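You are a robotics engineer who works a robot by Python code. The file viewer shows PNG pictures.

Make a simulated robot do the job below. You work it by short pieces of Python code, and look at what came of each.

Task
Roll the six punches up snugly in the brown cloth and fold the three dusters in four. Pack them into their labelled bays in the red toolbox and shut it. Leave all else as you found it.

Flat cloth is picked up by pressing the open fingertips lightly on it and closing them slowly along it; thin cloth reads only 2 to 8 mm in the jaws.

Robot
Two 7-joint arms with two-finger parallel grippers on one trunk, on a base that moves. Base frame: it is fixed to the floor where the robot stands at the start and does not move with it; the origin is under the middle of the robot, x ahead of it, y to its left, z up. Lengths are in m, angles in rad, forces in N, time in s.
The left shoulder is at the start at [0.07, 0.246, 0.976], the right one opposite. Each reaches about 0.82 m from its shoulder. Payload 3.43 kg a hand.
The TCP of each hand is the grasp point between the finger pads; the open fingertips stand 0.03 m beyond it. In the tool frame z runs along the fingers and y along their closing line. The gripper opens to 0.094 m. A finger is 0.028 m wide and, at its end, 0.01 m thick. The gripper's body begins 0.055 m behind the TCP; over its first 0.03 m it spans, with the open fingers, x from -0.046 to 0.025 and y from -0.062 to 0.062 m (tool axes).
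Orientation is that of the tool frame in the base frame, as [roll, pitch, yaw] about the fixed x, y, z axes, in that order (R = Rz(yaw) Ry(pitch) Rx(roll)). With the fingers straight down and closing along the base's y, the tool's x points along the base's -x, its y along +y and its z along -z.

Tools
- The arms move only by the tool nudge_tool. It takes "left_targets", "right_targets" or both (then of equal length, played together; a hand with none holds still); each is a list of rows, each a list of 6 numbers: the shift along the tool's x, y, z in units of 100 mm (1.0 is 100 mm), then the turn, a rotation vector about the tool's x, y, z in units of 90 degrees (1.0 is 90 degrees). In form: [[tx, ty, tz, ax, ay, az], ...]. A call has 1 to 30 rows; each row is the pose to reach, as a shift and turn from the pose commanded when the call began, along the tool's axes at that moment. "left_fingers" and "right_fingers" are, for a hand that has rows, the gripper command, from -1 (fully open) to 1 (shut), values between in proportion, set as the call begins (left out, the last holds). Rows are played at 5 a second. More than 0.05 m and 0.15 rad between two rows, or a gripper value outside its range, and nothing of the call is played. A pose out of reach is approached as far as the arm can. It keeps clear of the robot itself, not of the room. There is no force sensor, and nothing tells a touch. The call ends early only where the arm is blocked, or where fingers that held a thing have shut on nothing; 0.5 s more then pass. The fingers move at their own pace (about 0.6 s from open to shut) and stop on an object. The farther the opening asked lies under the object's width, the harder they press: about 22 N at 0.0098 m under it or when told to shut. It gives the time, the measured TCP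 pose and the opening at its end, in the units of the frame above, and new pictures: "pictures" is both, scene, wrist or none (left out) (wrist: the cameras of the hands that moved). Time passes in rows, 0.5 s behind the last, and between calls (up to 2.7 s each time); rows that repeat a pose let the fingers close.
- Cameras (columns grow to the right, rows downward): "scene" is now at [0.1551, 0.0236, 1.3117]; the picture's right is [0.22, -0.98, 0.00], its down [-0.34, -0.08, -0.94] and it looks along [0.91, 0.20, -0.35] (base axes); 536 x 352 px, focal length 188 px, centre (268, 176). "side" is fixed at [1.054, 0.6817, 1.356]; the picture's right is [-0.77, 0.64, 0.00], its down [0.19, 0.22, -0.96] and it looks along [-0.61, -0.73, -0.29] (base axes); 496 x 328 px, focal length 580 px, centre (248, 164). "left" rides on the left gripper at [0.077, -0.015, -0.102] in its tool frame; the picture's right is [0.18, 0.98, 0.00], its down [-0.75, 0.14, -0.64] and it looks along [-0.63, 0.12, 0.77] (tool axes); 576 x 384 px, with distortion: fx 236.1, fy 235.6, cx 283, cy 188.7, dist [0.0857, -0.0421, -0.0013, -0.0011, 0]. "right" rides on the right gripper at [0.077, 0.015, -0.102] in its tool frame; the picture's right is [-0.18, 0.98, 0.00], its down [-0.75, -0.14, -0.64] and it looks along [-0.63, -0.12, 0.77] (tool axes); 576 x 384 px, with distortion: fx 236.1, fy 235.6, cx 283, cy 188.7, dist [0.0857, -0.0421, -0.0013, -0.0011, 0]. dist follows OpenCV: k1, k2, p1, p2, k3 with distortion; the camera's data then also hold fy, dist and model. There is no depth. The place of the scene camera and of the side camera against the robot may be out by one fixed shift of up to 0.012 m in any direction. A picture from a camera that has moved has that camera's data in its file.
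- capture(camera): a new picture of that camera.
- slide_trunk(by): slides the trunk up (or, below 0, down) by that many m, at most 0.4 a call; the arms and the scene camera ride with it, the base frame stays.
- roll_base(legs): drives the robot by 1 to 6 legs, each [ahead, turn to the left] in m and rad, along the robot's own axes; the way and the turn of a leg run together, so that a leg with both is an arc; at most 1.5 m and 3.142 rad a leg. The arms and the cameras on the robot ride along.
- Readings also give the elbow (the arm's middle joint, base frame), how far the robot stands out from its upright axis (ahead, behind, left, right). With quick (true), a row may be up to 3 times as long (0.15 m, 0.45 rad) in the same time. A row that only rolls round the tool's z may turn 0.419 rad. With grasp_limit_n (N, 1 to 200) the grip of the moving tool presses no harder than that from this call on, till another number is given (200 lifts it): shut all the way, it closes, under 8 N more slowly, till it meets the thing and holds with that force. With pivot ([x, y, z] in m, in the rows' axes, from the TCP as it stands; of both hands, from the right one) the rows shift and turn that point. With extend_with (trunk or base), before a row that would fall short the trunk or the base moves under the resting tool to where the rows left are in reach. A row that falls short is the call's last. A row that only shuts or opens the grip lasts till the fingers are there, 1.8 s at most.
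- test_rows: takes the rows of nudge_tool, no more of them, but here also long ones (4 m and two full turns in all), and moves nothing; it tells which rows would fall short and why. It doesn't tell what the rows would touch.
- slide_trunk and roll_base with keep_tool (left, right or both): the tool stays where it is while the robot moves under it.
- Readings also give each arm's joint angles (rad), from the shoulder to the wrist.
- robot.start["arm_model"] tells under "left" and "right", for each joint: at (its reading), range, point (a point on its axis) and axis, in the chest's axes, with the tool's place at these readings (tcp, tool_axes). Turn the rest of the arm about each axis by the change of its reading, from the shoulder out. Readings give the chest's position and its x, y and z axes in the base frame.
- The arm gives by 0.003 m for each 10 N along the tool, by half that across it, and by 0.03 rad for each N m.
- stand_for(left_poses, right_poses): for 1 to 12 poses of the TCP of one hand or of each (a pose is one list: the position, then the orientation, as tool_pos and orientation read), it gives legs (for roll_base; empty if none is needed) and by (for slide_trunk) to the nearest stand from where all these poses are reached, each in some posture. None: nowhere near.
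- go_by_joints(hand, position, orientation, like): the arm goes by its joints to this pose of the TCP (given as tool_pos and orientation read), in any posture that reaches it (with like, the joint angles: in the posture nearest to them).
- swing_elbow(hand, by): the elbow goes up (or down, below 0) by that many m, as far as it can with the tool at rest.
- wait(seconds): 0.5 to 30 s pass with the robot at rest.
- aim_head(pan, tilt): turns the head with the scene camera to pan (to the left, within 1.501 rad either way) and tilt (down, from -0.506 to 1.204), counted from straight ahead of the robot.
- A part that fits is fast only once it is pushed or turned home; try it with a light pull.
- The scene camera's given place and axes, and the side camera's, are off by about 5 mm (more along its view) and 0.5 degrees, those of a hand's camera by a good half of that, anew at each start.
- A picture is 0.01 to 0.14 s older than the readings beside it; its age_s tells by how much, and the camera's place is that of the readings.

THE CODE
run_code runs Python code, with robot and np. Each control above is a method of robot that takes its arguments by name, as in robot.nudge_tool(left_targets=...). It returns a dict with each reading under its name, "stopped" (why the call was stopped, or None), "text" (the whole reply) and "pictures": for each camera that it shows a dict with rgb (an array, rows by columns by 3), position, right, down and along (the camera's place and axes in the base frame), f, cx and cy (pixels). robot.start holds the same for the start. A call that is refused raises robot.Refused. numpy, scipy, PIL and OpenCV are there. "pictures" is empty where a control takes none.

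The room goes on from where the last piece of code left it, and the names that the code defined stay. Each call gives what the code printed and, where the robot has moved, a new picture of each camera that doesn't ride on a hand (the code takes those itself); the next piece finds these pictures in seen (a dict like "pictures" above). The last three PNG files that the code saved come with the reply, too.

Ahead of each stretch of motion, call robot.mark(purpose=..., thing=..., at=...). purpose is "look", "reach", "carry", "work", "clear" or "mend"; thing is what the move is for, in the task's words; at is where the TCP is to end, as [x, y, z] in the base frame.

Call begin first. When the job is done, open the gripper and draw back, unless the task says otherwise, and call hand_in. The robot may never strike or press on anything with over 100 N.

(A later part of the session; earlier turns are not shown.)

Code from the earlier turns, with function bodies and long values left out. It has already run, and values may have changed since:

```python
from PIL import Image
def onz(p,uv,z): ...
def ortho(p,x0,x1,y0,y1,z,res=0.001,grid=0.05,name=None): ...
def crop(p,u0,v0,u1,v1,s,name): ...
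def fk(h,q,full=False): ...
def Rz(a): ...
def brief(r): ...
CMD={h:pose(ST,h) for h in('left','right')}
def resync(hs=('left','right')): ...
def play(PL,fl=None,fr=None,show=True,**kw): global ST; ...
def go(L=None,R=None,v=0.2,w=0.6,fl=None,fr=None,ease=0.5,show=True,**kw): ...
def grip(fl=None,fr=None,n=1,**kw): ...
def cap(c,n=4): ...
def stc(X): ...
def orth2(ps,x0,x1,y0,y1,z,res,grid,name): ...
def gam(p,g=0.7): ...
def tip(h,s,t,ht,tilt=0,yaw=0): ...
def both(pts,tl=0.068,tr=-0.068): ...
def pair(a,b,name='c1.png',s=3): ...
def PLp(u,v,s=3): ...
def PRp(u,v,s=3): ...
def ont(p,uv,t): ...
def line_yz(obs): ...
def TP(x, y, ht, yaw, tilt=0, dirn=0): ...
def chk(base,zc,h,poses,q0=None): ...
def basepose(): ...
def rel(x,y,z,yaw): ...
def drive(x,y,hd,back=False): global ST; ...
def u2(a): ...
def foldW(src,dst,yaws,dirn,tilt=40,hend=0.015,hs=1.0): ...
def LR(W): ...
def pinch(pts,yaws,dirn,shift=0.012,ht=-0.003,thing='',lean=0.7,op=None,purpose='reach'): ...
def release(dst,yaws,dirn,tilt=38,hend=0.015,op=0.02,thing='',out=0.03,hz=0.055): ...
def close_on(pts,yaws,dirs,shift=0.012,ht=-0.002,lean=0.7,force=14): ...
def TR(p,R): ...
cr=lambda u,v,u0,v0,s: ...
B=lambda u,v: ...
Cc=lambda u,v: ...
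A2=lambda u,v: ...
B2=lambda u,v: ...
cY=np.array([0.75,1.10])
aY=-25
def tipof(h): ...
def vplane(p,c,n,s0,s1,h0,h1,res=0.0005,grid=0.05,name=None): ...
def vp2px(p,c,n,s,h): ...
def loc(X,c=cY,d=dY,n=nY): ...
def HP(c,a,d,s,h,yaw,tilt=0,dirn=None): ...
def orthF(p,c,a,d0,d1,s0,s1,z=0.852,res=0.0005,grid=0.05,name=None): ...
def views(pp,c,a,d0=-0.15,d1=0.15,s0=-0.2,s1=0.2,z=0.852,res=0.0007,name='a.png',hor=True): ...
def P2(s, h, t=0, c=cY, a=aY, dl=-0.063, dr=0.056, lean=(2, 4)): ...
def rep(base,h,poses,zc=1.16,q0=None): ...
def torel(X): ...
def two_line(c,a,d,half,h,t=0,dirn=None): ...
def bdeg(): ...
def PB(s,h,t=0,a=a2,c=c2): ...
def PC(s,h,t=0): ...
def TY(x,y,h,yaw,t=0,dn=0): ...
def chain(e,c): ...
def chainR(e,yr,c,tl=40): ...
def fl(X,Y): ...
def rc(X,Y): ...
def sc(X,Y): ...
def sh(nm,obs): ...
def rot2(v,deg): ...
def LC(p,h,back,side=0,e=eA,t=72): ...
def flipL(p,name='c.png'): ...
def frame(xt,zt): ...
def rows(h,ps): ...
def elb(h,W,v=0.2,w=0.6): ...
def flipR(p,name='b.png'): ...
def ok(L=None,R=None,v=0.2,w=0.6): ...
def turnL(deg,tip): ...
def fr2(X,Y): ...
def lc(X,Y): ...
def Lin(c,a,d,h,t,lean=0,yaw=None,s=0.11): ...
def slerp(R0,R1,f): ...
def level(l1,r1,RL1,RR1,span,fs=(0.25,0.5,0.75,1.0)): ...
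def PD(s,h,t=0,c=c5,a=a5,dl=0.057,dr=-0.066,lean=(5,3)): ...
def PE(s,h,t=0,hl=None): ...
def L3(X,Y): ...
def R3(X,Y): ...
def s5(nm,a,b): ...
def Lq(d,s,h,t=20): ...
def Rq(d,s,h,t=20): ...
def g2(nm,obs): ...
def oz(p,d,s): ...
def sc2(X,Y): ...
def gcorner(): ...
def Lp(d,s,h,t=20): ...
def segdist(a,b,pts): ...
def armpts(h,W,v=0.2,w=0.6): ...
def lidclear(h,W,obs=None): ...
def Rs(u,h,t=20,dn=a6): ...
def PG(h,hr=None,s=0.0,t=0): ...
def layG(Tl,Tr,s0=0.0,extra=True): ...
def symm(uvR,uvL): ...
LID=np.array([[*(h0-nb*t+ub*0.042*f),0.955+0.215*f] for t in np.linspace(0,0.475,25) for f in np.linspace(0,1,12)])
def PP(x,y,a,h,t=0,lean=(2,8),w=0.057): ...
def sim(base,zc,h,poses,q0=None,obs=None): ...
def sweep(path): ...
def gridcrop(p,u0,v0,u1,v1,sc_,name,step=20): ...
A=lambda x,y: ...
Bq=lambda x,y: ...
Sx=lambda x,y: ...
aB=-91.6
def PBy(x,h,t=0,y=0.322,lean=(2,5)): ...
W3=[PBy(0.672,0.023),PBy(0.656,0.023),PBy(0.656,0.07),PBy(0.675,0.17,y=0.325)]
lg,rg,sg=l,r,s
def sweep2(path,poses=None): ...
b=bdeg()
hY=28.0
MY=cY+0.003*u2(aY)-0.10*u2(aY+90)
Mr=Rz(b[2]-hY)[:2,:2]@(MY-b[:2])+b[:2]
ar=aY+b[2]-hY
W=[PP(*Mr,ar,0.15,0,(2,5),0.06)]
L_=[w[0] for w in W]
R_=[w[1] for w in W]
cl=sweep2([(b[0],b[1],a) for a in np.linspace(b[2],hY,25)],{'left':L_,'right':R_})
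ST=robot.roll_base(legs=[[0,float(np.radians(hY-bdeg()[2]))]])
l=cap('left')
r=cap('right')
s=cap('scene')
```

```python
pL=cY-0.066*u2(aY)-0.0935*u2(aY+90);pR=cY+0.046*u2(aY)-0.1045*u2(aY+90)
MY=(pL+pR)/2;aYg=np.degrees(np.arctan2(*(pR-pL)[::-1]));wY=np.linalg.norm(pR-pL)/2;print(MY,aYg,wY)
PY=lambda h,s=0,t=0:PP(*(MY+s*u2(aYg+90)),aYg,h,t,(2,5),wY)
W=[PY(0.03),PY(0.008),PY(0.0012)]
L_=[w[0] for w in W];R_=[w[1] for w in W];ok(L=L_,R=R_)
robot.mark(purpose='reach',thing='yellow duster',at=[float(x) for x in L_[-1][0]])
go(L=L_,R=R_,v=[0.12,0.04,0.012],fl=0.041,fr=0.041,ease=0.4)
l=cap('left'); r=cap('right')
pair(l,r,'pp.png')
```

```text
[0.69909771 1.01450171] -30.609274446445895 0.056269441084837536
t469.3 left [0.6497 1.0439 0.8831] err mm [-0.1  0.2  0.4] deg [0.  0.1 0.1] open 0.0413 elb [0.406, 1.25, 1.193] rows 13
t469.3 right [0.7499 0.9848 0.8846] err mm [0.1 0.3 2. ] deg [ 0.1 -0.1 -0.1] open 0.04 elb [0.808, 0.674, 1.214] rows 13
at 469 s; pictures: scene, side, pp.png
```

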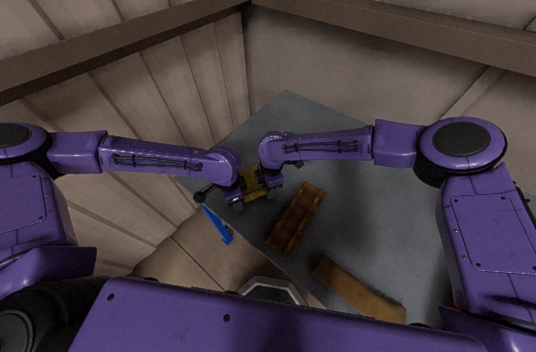

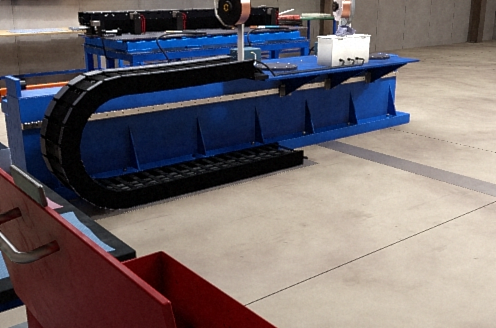

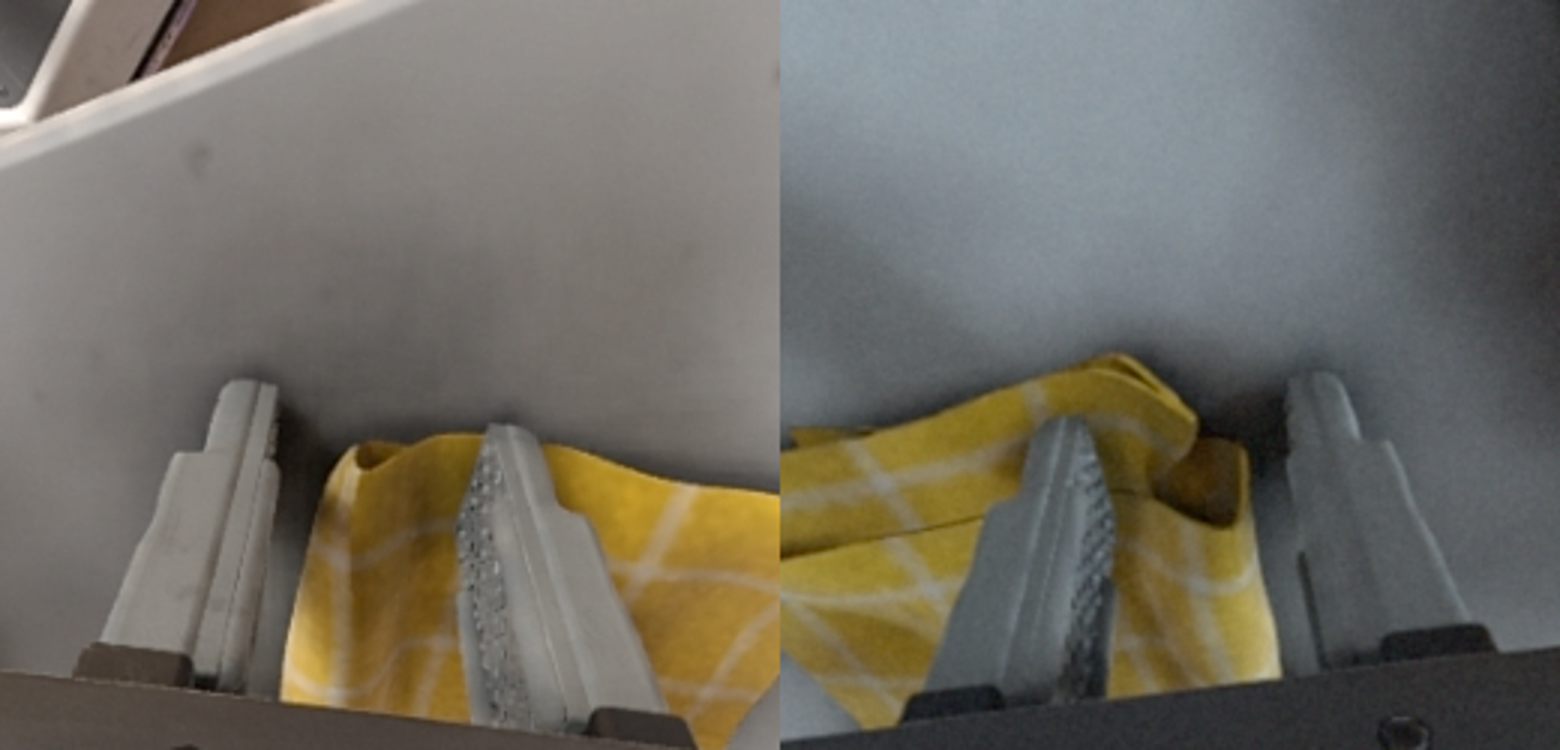

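```python
robot.mark(purpose='reach',thing='yellow duster',at=[float(x) for x in PY(0.0)[0][0]])
play({'left':[PY(-0.0002)[0]]},show=True)
grip(fl=0,fr=0,grasp_limit_n=7.9)
l=cap('left'); r=cap('right')
pair(l,r,'pp.png')
```

```text
t469.8 left [0.6498 1.0439 0.8828] err mm [0.  0.2 1.5] deg [ 0.1 -0.1  0.1] open 0.0413 elb [0.406, 1.25, 1.193] rows 1
t472.8 left [0.6493 1.0429 0.8827] err mm [-0.5 -0.8  1.4] deg [ 0.1 -0.3  0.1] open 0.0051 elb [0.406, 1.25, 1.194] rows 1
t472.8 right [0.7491 0.9842 0.8848] err mm [-0.7 -0.3  2.2] deg [ 0.2 -0.  -0.1] open 0.0122 elb [0.808, 0.674, 1.215] rows 1
at 473 s; pictures: scene, side, pp.png
```

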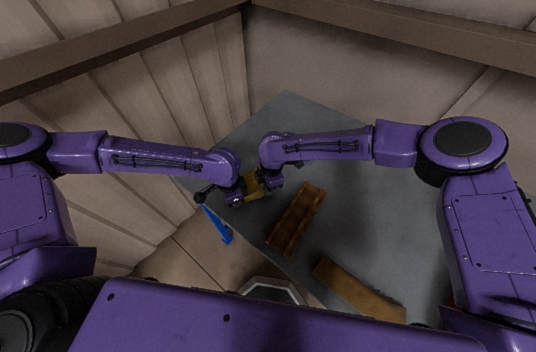

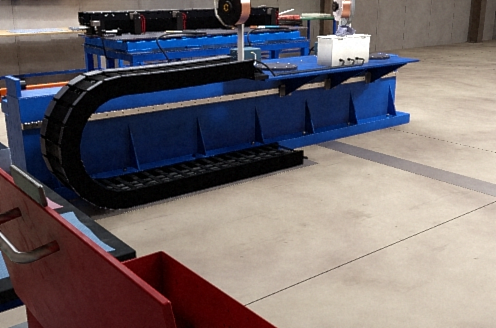

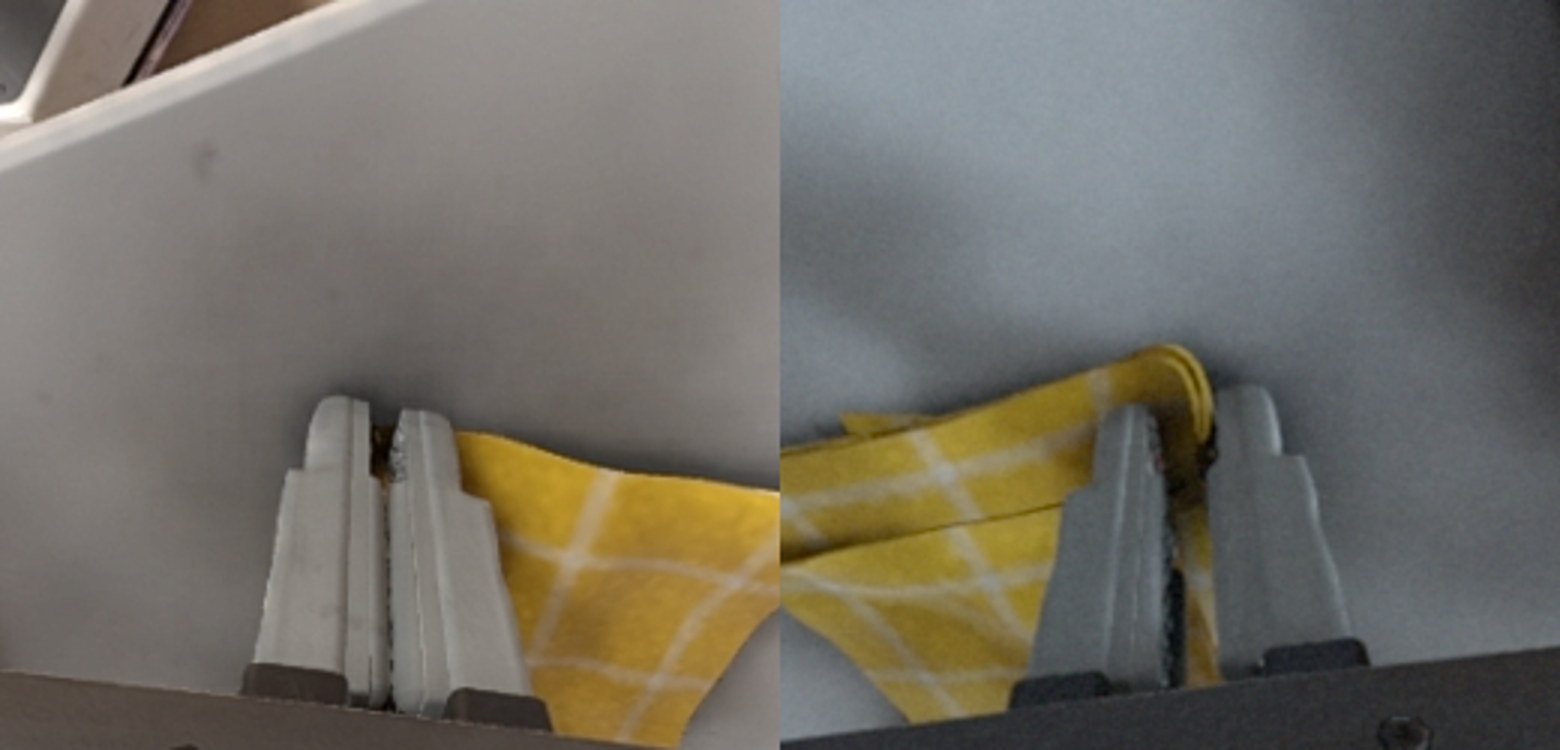

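```python
grip(fl=0,fr=0,grasp_limit_n=20)
l=cap('left'); r=cap('right')
pair(l,r,'pp.png')
```

```text
t473.4 left [0.6496 1.0431 0.8828] err mm [-0.2 -0.6  1.5] deg [-0.2  0.   0.1] open 0.0042 elb [0.406, 1.25, 1.194] rows 1
t473.4 right [0.749 0.984 0.885] err mm [-0.8 -0.5  2.4] deg [ 0.3 -0.1 -0. ] open 0.0106 elb [0.808, 0.674, 1.215] rows 1
at 473 s; pictures: scene, side, pp.png
```

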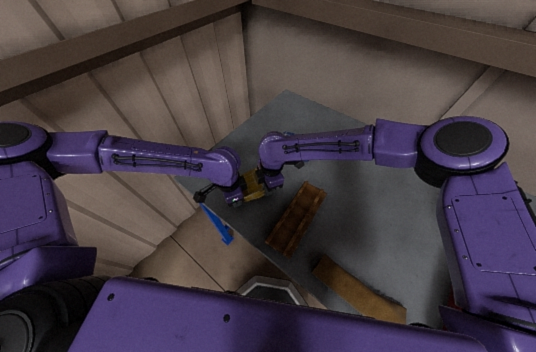

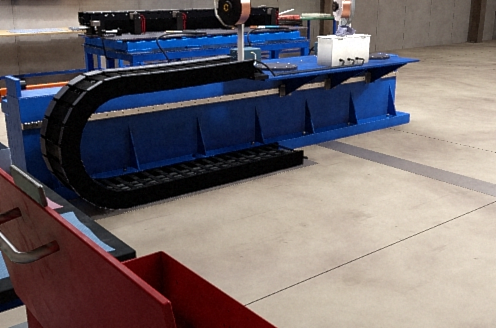

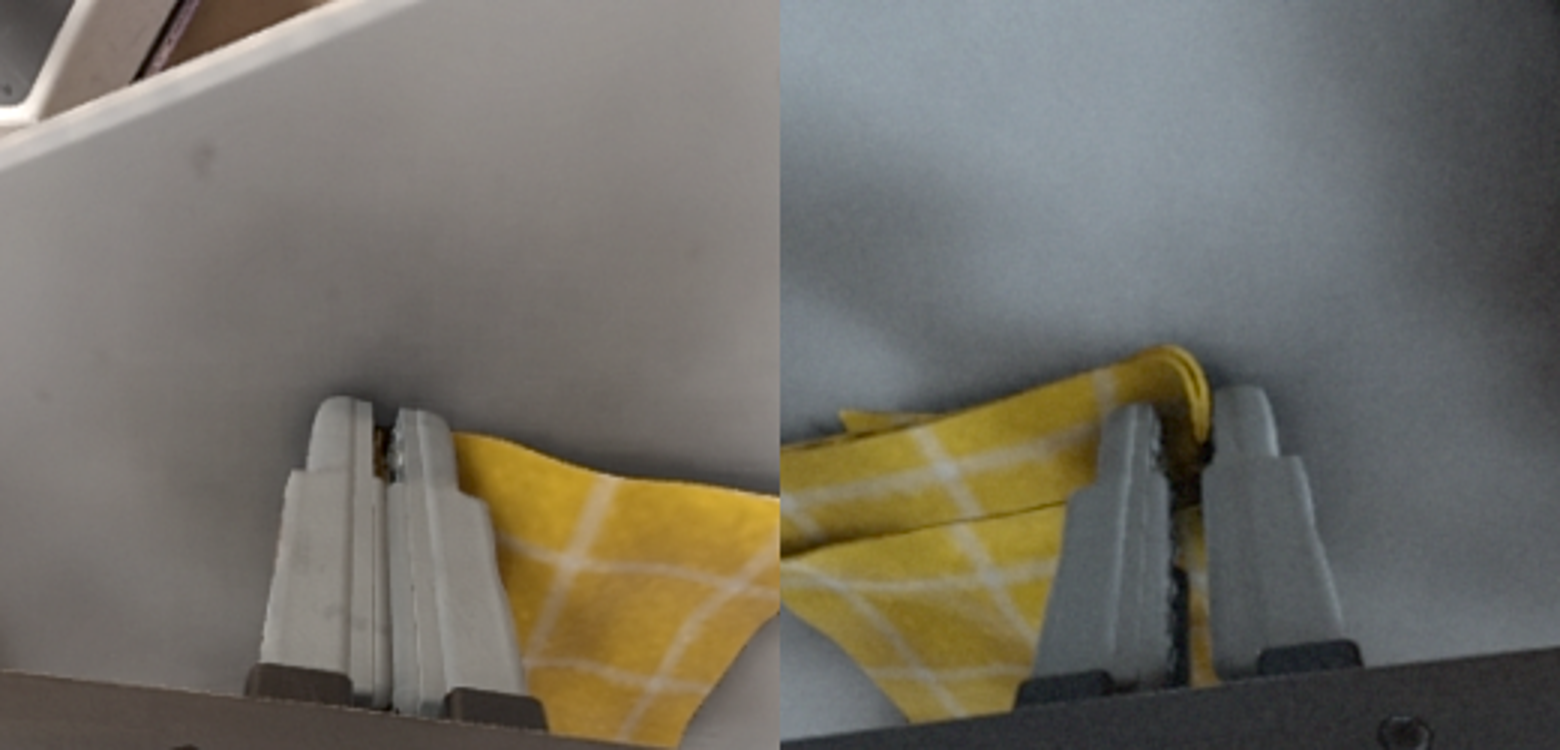

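```python
robot.mark(purpose='carry',thing='yellow duster',at=[0.69,0.38,0.92])
W=[PY(0.008)]
go(L=[W[0][0]],R=[W[0][1]],v=0.01,fl=0,fr=0,grasp_limit_n=200)
l=cap('left'); r=cap('right',8)
pair(l,r,'pp.png')
im=gam(r,0.5)['rgb'][100:240,230:340][::-1,::-1];Image.fromarray(im).resize((990,1260),Image.BICUBIC).save('c.png')
```

```text
t475.2 left [0.6503 1.0435 0.8893] err mm [ 0.5 -0.2 -0.2] deg [-0.2  0.1  0.1] open 0.0038 elb [0.405, 1.25, 1.198] rows 7
t475.2 right [0.7494 0.9843 0.8899] err mm [-0.4 -0.2  0.5] deg [ 0.1 -0.2 -0. ] open 0.0102 elb [0.807, 0.673, 1.219] rows 7
at 475 s; pictures: scene, side, pp.png, c.png
```

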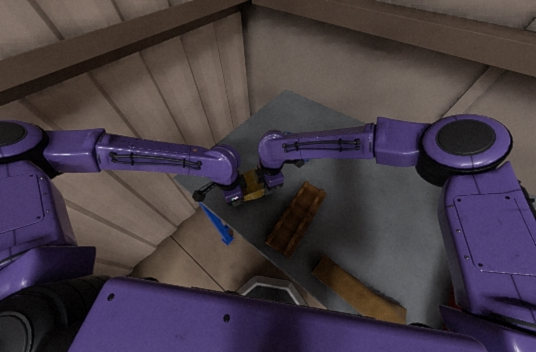

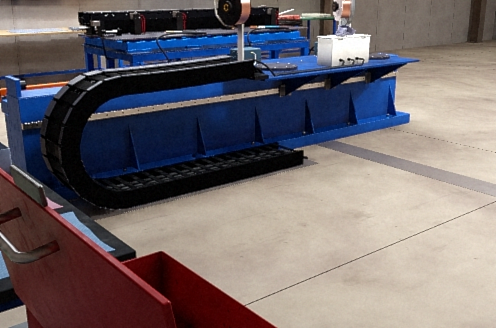

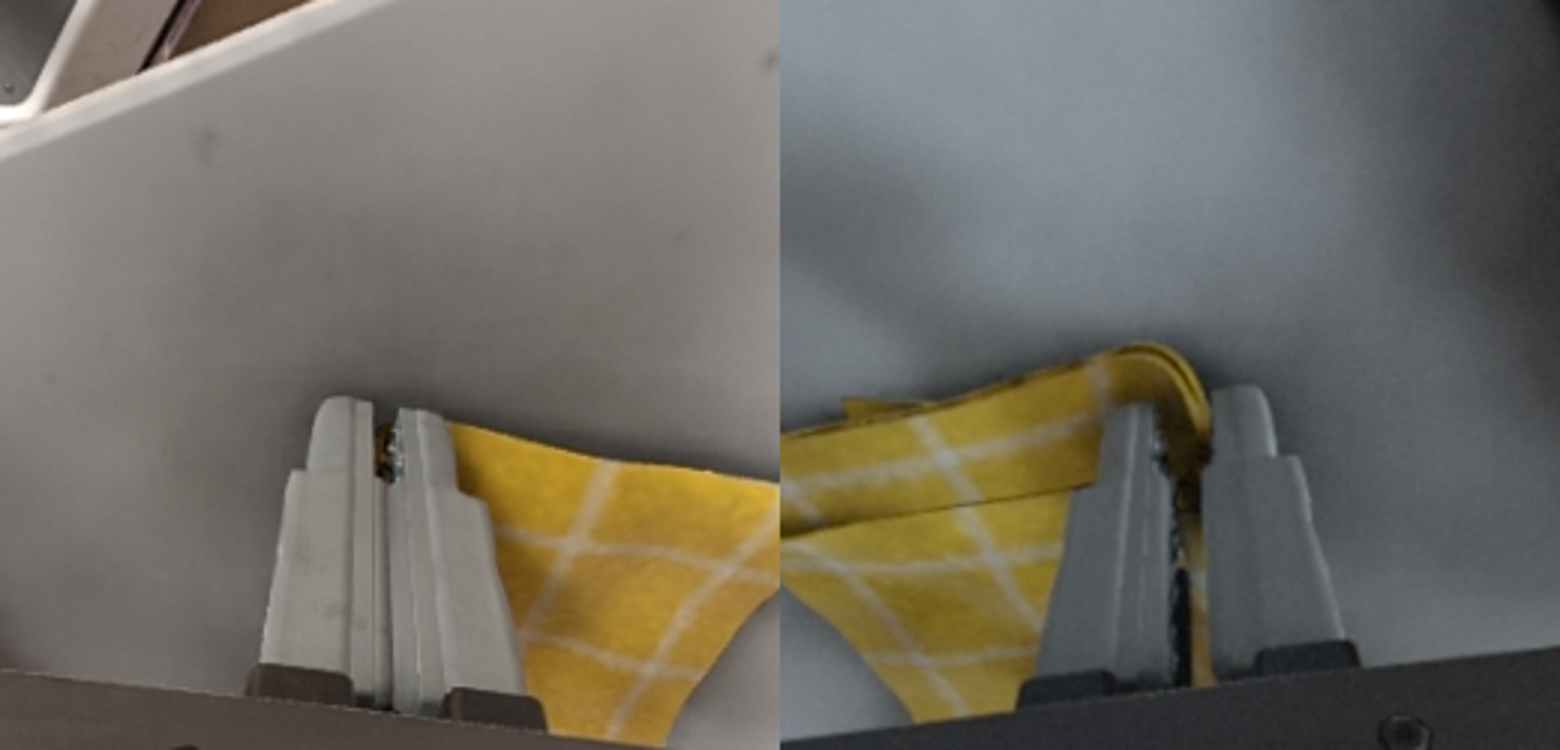

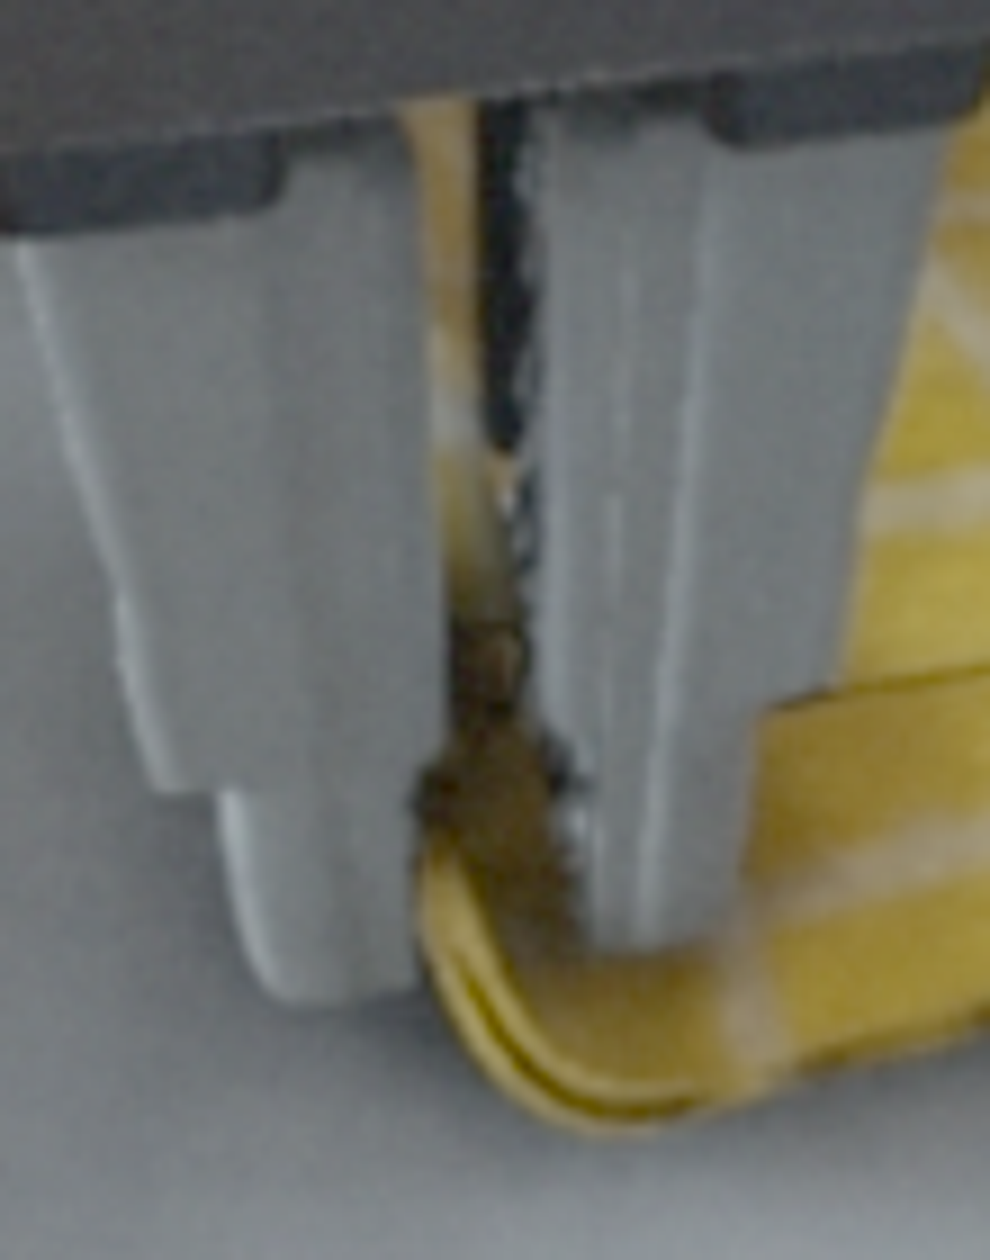

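```python
rprev=r
W=[PY(0.04,0.004)]
go(L=[W[0][0]],R=[W[0][1]],v=0.03)
l=cap('left'); r=cap('right',8)
pair(l,r,'pp.png')
Image.fromarray(np.hstack([gam(p,0.5)['rgb'][70:240,200:340][::-1,::-1] for p in (rprev,r)])).resize((1680,1020),Image.BICUBIC).save('c.png')
```

```text
t477.0 left [0.6517 1.0468 0.9214] err mm [-0.1 -0.3 -0.1] deg [-0.2  0.1  0.1] open 0.0038 elb [0.395, 1.251, 1.209] rows 8
t477.0 right [0.7512 0.9878 0.9211] err mm [-0.6 -0.2 -0.3] deg [ 0.1 -0.2 -0. ] open 0.0102 elb [0.805, 0.67, 1.236] rows 8
at 477 s; pictures: scene, side, pp.png, c.png
```

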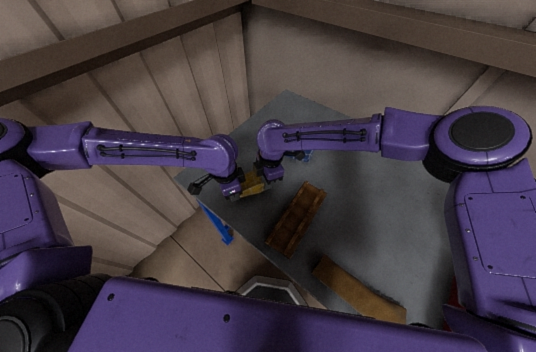

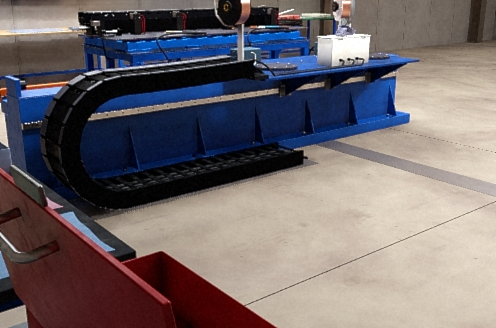

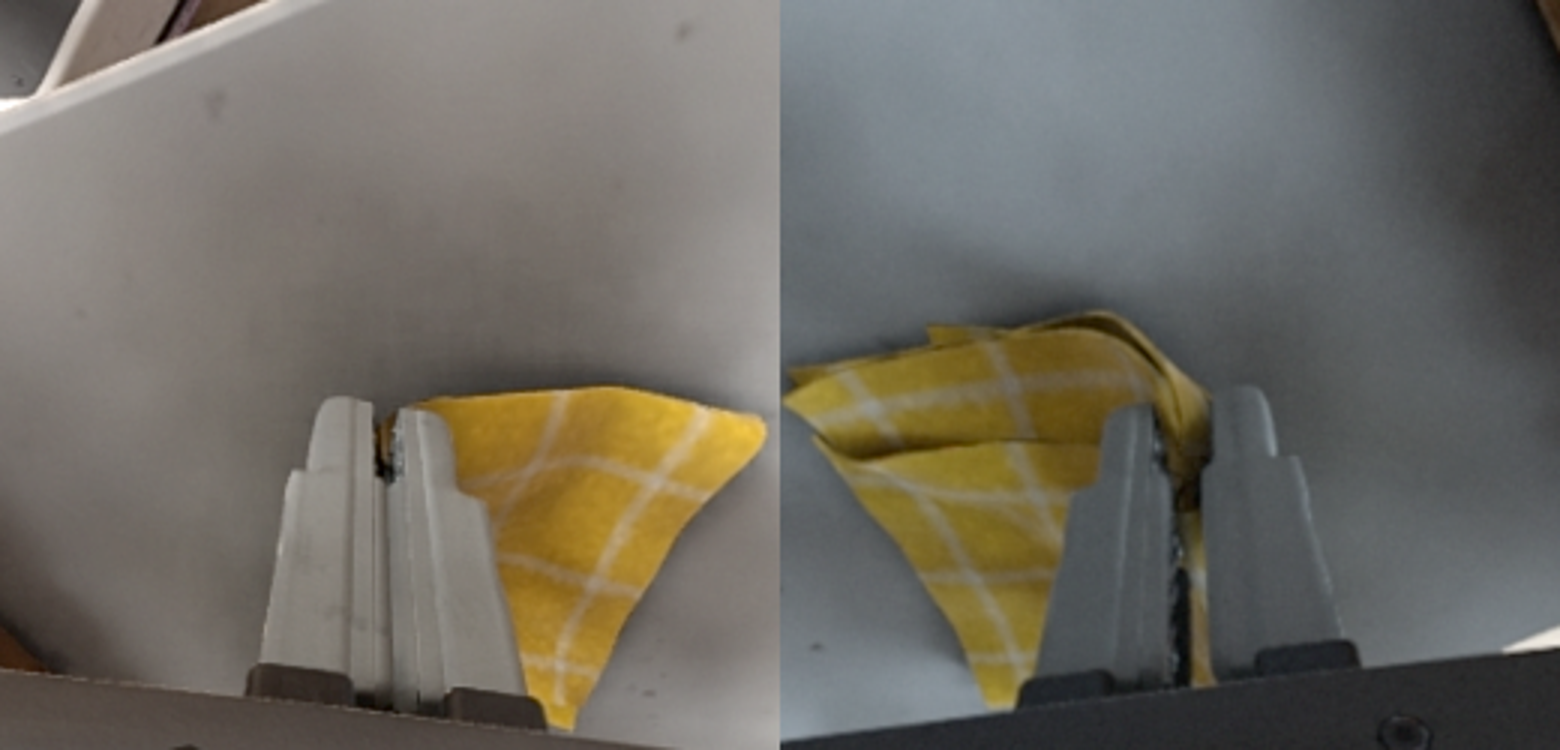

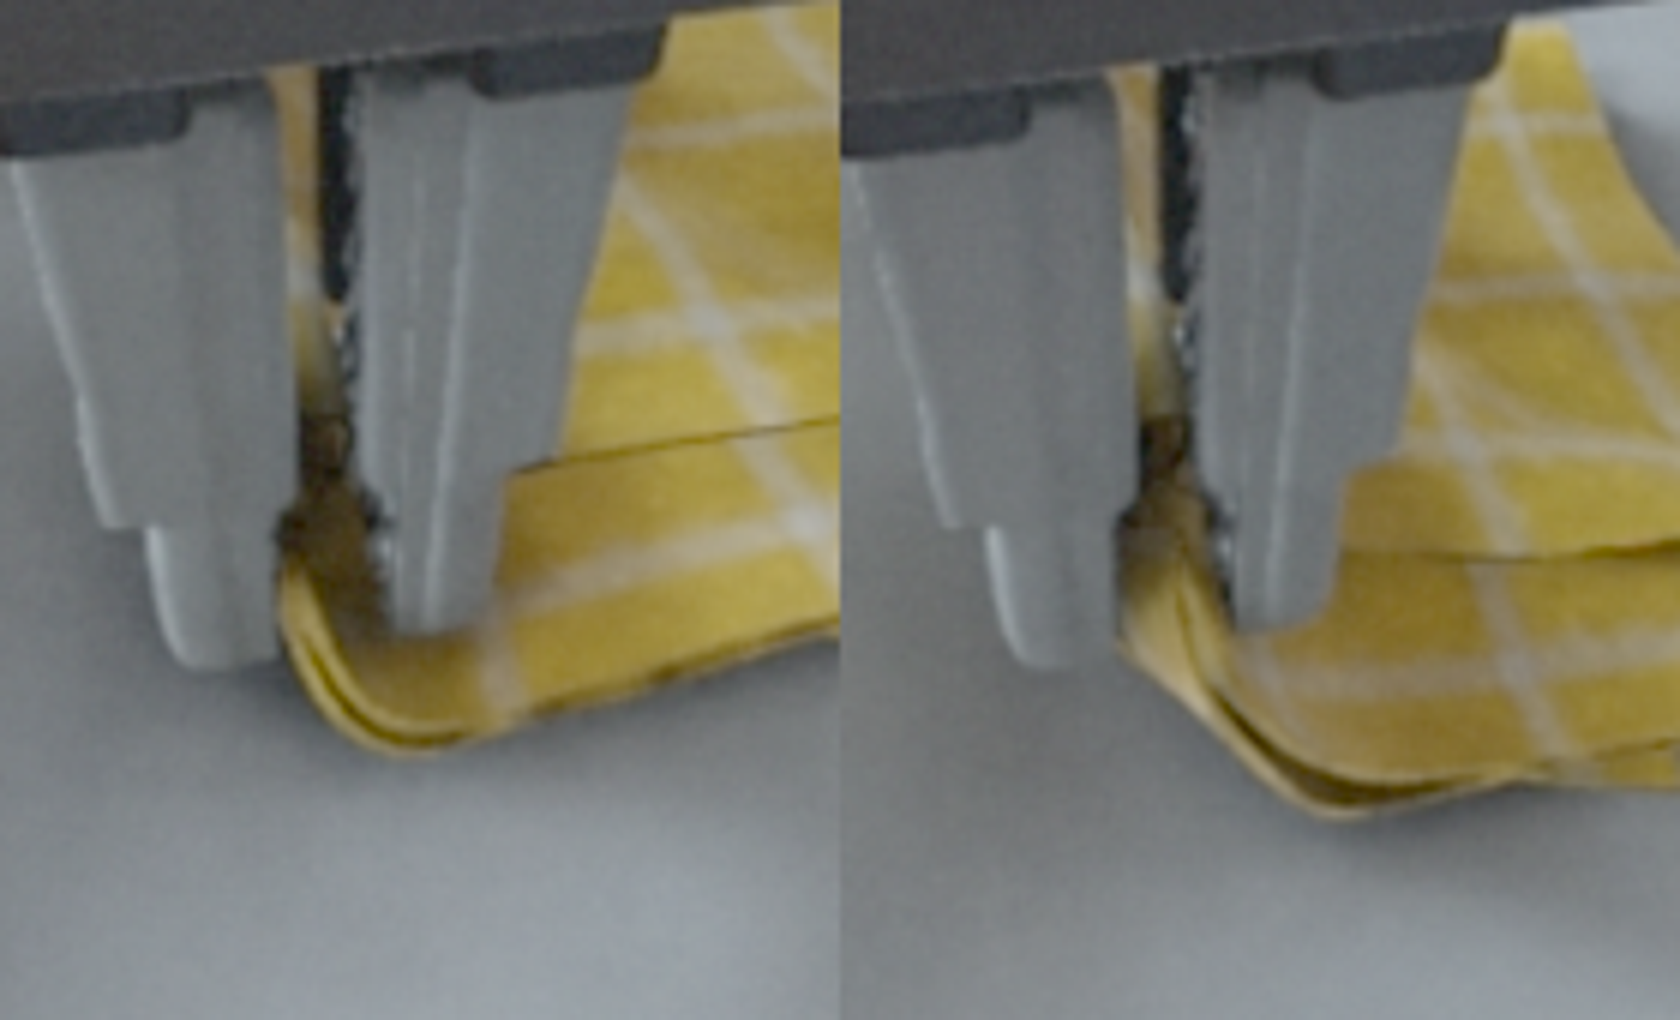

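```python
rprev=r
W=[PY(0.075,0.02),PY(0.105,0.05)]
go(L=[w[0] for w in W],R=[w[1] for w in W],v=0.05)
l=cap('left'); r=cap('right',8)
pair(l,r,'pp.png')
Image.fromarray(np.hstack([gam(p,0.5)['rgb'][40:240,200:340][::-1,::-1] for p in (rprev,r)])).resize((1400,1000),Image.BICUBIC).save('c.png')
```

```text
t479.5 left [0.6758 1.0867 0.9867] err mm [ 0.6 -0.   0.2] deg [-0.3  0.2  0.1] open 0.0038 elb [0.38, 1.25, 1.23] rows 11
t479.5 right [0.7756 1.0275 0.9861] err mm [ 0.4 -0.1 -0.3] deg [ 0.1 -0.2 -0. ] open 0.0102 elb [0.788, 0.691, 1.249] rows 11
at 480 s; pictures: scene, side, pp.png, c.png
```

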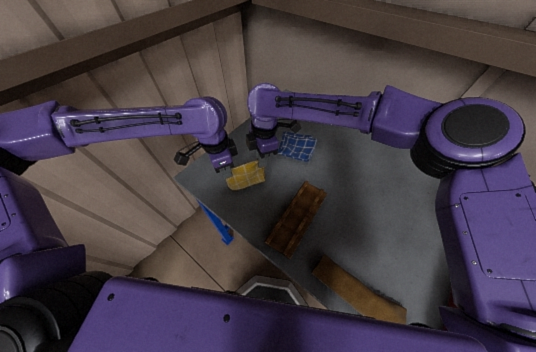

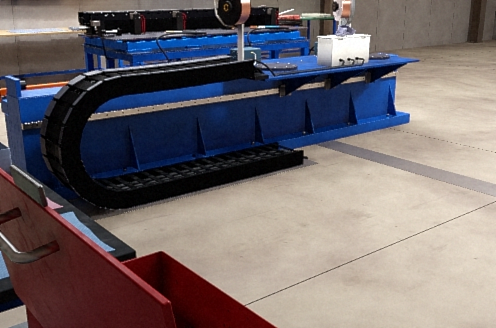

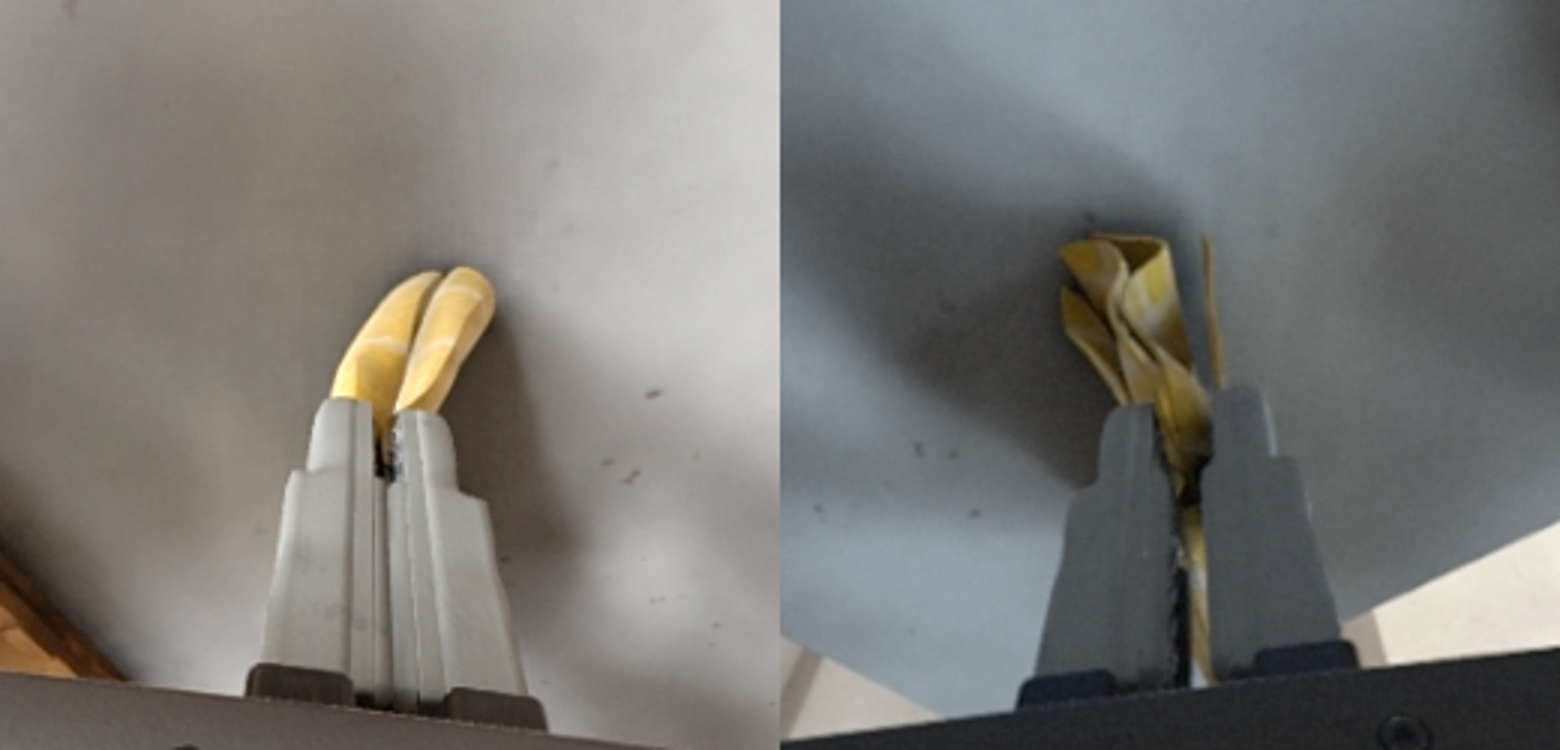

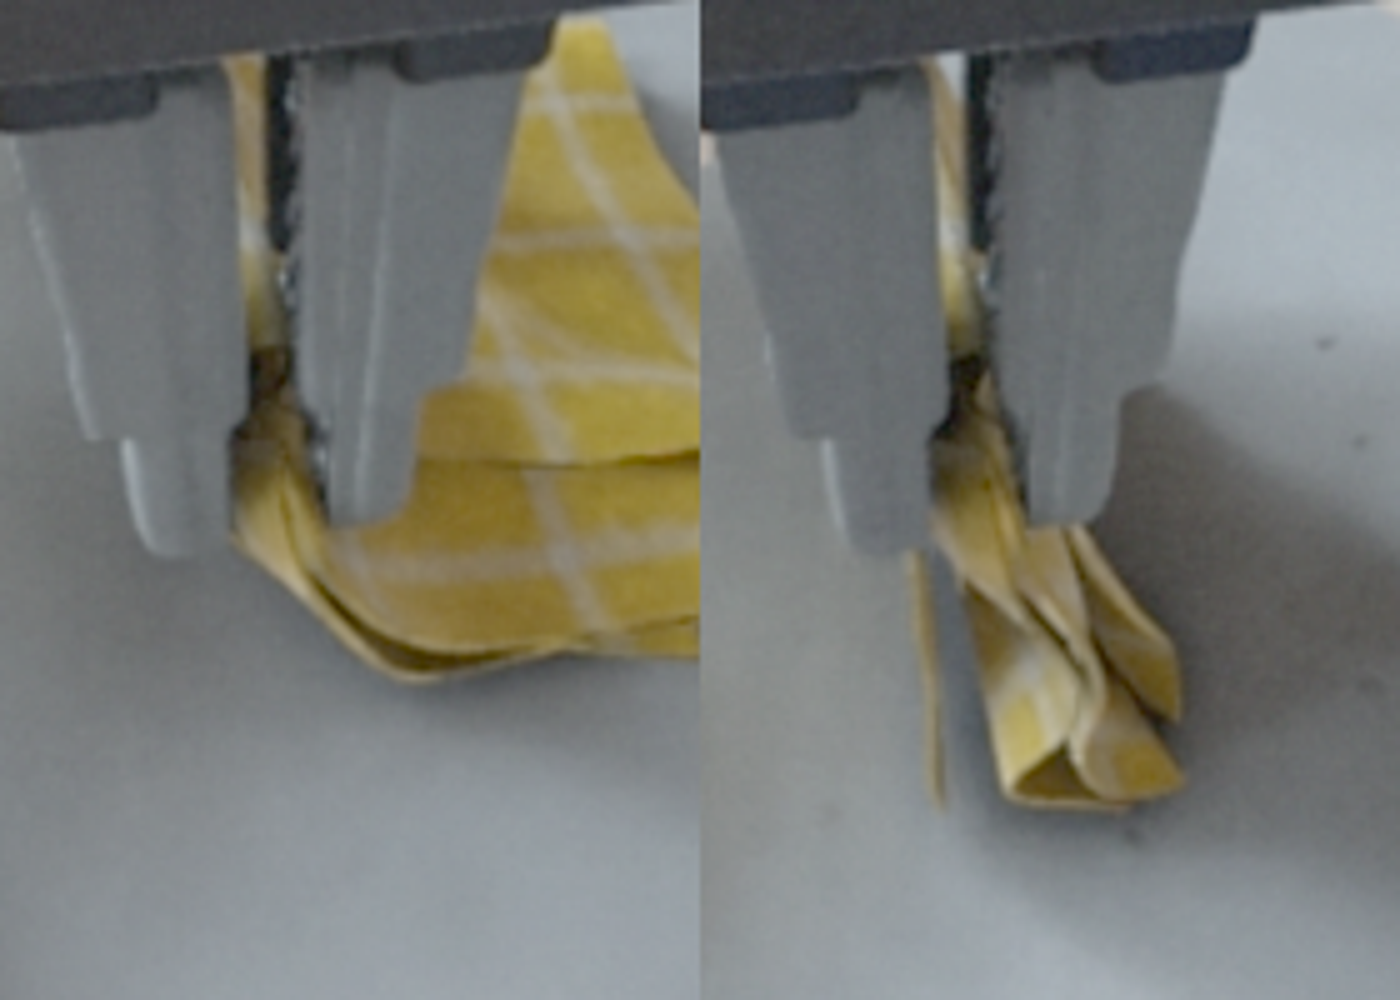

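```python
b=bdeg();hB=-47.5
Mc=np.array(b[:2])+0.42*u2(b[2]+4);ac=b[2]+(aB-hB)
m1=MY+0.05*u2(aYg+90)
W=[PP(*(m1+0.1*(Mc-m1)),aYg+1.5,0.165,0,(2,5),wY),PP(*Mc,ac,0.255,0,(2,5),wY)]
L_=[w[0] for w in W];R_=[w[1] for w in W];ok(L=L_,R=R_,v=0.1)
cl=sweep2([(b[0],b[1],a) for a in np.linspace(b[2],hB,25)],{'left':L_,'right':R_});print(cl);assert cl.min()>0.04
go(L=L_,R=R_,v=0.09,w=0.4)
rprev=r
l=cap('left'); r=cap('right',8); s=cap('scene')
pair(l,r,'pp.png')
crop(gam(s),230,120,350,220,8,'s.png')
```

```text
[0.36  0.222 0.151 0.233 0.148 0.15  0.153 0.07  0.066 0.072 0.246]
t483.3 left [0.6798 0.9615 1.1364] err mm [ 0.2 -0.2 -0.1] deg [-0.   0.  -0.1] open 0.0038 elb [0.42, 1.1829, 1.339] rows 15
t483.3 right [0.7916 0.9292 1.1361] err mm [ 0.3 -0.3 -0.3] deg [ 0.1  0.1 -0.2] open 0.0099 elb [0.8, 0.588, 1.314] rows 15
at 484 s; pictures: scene, side, pp.png, s.png
```

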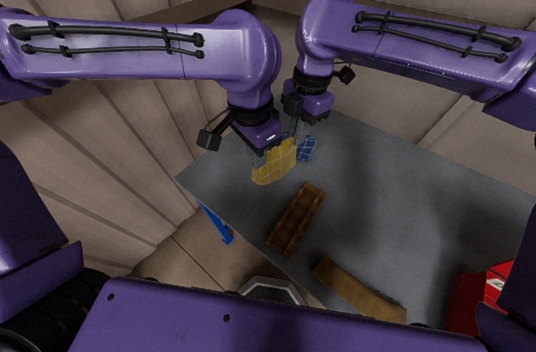

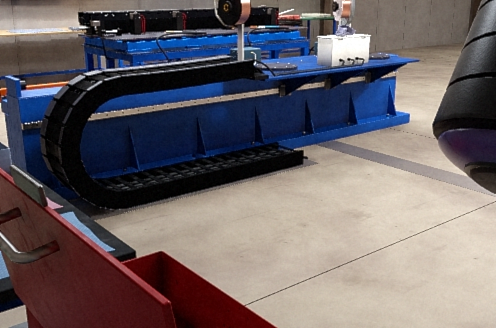

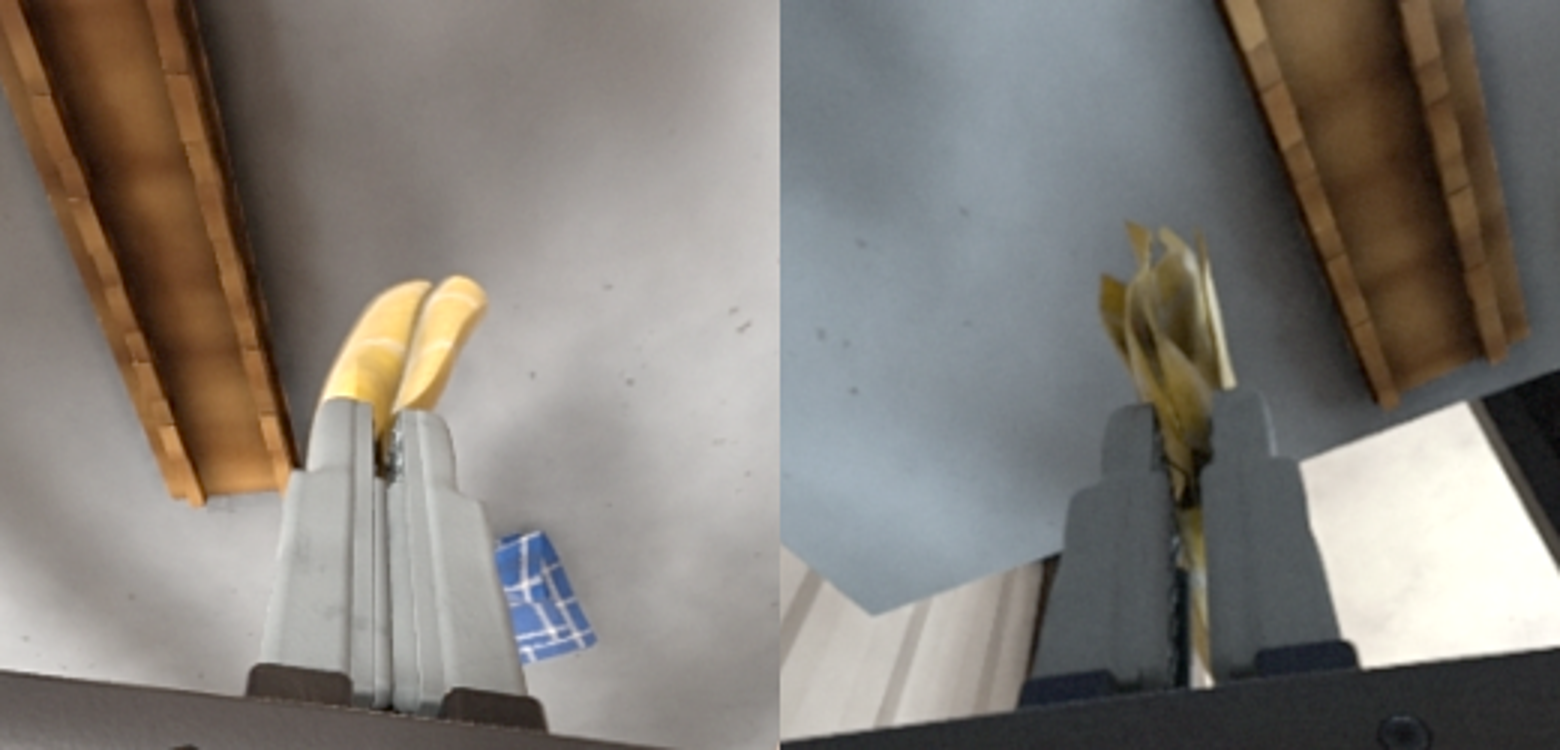

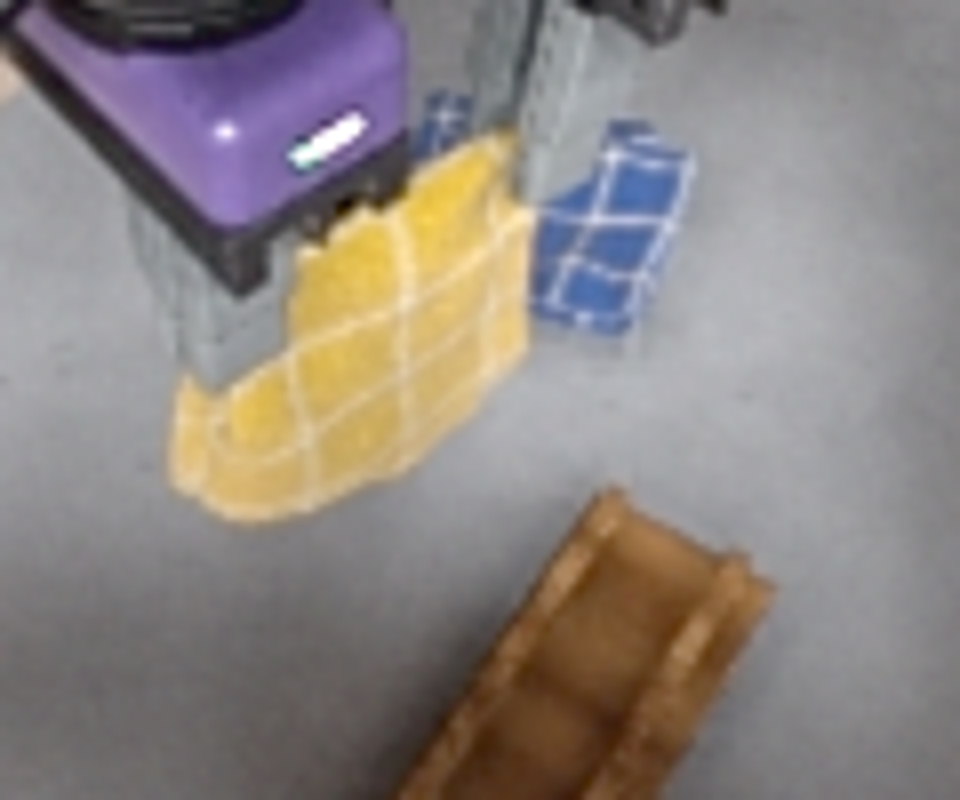

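```python
robot.mark(purpose='carry',thing='yellow duster',at=[0.68,0.382,0.912])
ST=robot.roll_base(legs=[[0,float(np.radians(hB-bdeg()[2]))]]);resync();brief(ST)
def PBw(x,h,t,w,y=0.326,lean=(2,5)):
    return PP(x,y-0.028*(x-0.727),aB,h,t,lean,w)
tl,tr=tipof('left'),tipof('right');print(tl,tr,np.linalg.norm(tl-tr),ST['right_opening'])
W=[PBw(0.745,0.255,4,wY,0.352),PBw(0.783,0.225,10,wY),PBw(0.795,0.147,13,wY)]
lay=[(0.775,0.125,13),(0.752,0.105,12),(0.717,0.068,9),(0.69,0.041,4),(0.68,0.03,0)]
W2=[PBw(*a,wY) for a in lay]
L_=[w[0] for w in W];R_=[w[1] for w in W]
ok(L=L_+[w[0] for w in W2],R=R_+[w[1] for w in W2],v=0.1,w=0.4)
cl=np.r_[lidclear('right',R_),lidclear('left',L_)];print(cl);assert cl.min()>0.012
go(L=L_,R=R_,v=[0.1,0.09,0.07],w=0.4)
l=cap('left'); r=cap('right'); s=cap('scene')
Image.fromarray(np.hstack([gam(l)['rgb'],gam(r)['rgb']])).resize((1728,576),Image.BICUBIC).save('pp.png')
crop(gam(s),230,100,350,215,8,'s.png')
```

```text
t 487.6 stopped None base [0.3809, 0.7265, -0.833] chest [0.3799, 0.7224, 1.1621]
  left [0.6853, 0.4891, 1.1362] [3.142, 0.035, 1.538] open 0.0038 q [2.381, 0.606, 1.257, 2.016, -0.389, -1.738, 1.04] elb [0.836, 0.795, 1.34]
  right [0.6814, 0.3736, 1.1362] [-3.14, 0.089, -1.609] open 0.0102 q [2.164, 0.335, 1.321, 1.546, -0.346, -1.848, -0.651] elb [0.352, 0.282, 1.314]
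[0.68525336 0.48805118 1.10621838] [0.68154959 0.3762627  1.10631877] 0.11184986200562468 0.0102
[0.41  0.099 0.026 0.079 0.255 0.095 0.027 0.091]
t491.7 left [0.7903 0.3816 1.0279] err mm [0.4 0.  0.2] deg [-0.2  0.1  0.2] open 0.0038 elb [0.837, 0.705, 1.287] rows 17
t491.7 right [0.7869 0.2654 1.0272] err mm [ 0.3 -0.  -0.4] deg [-0.1  0.2  0.1] open 0.0102 elb [0.41, 0.275, 1.225] rows 17
at 492 s; pictures: scene, side, pp.png, s.png
```

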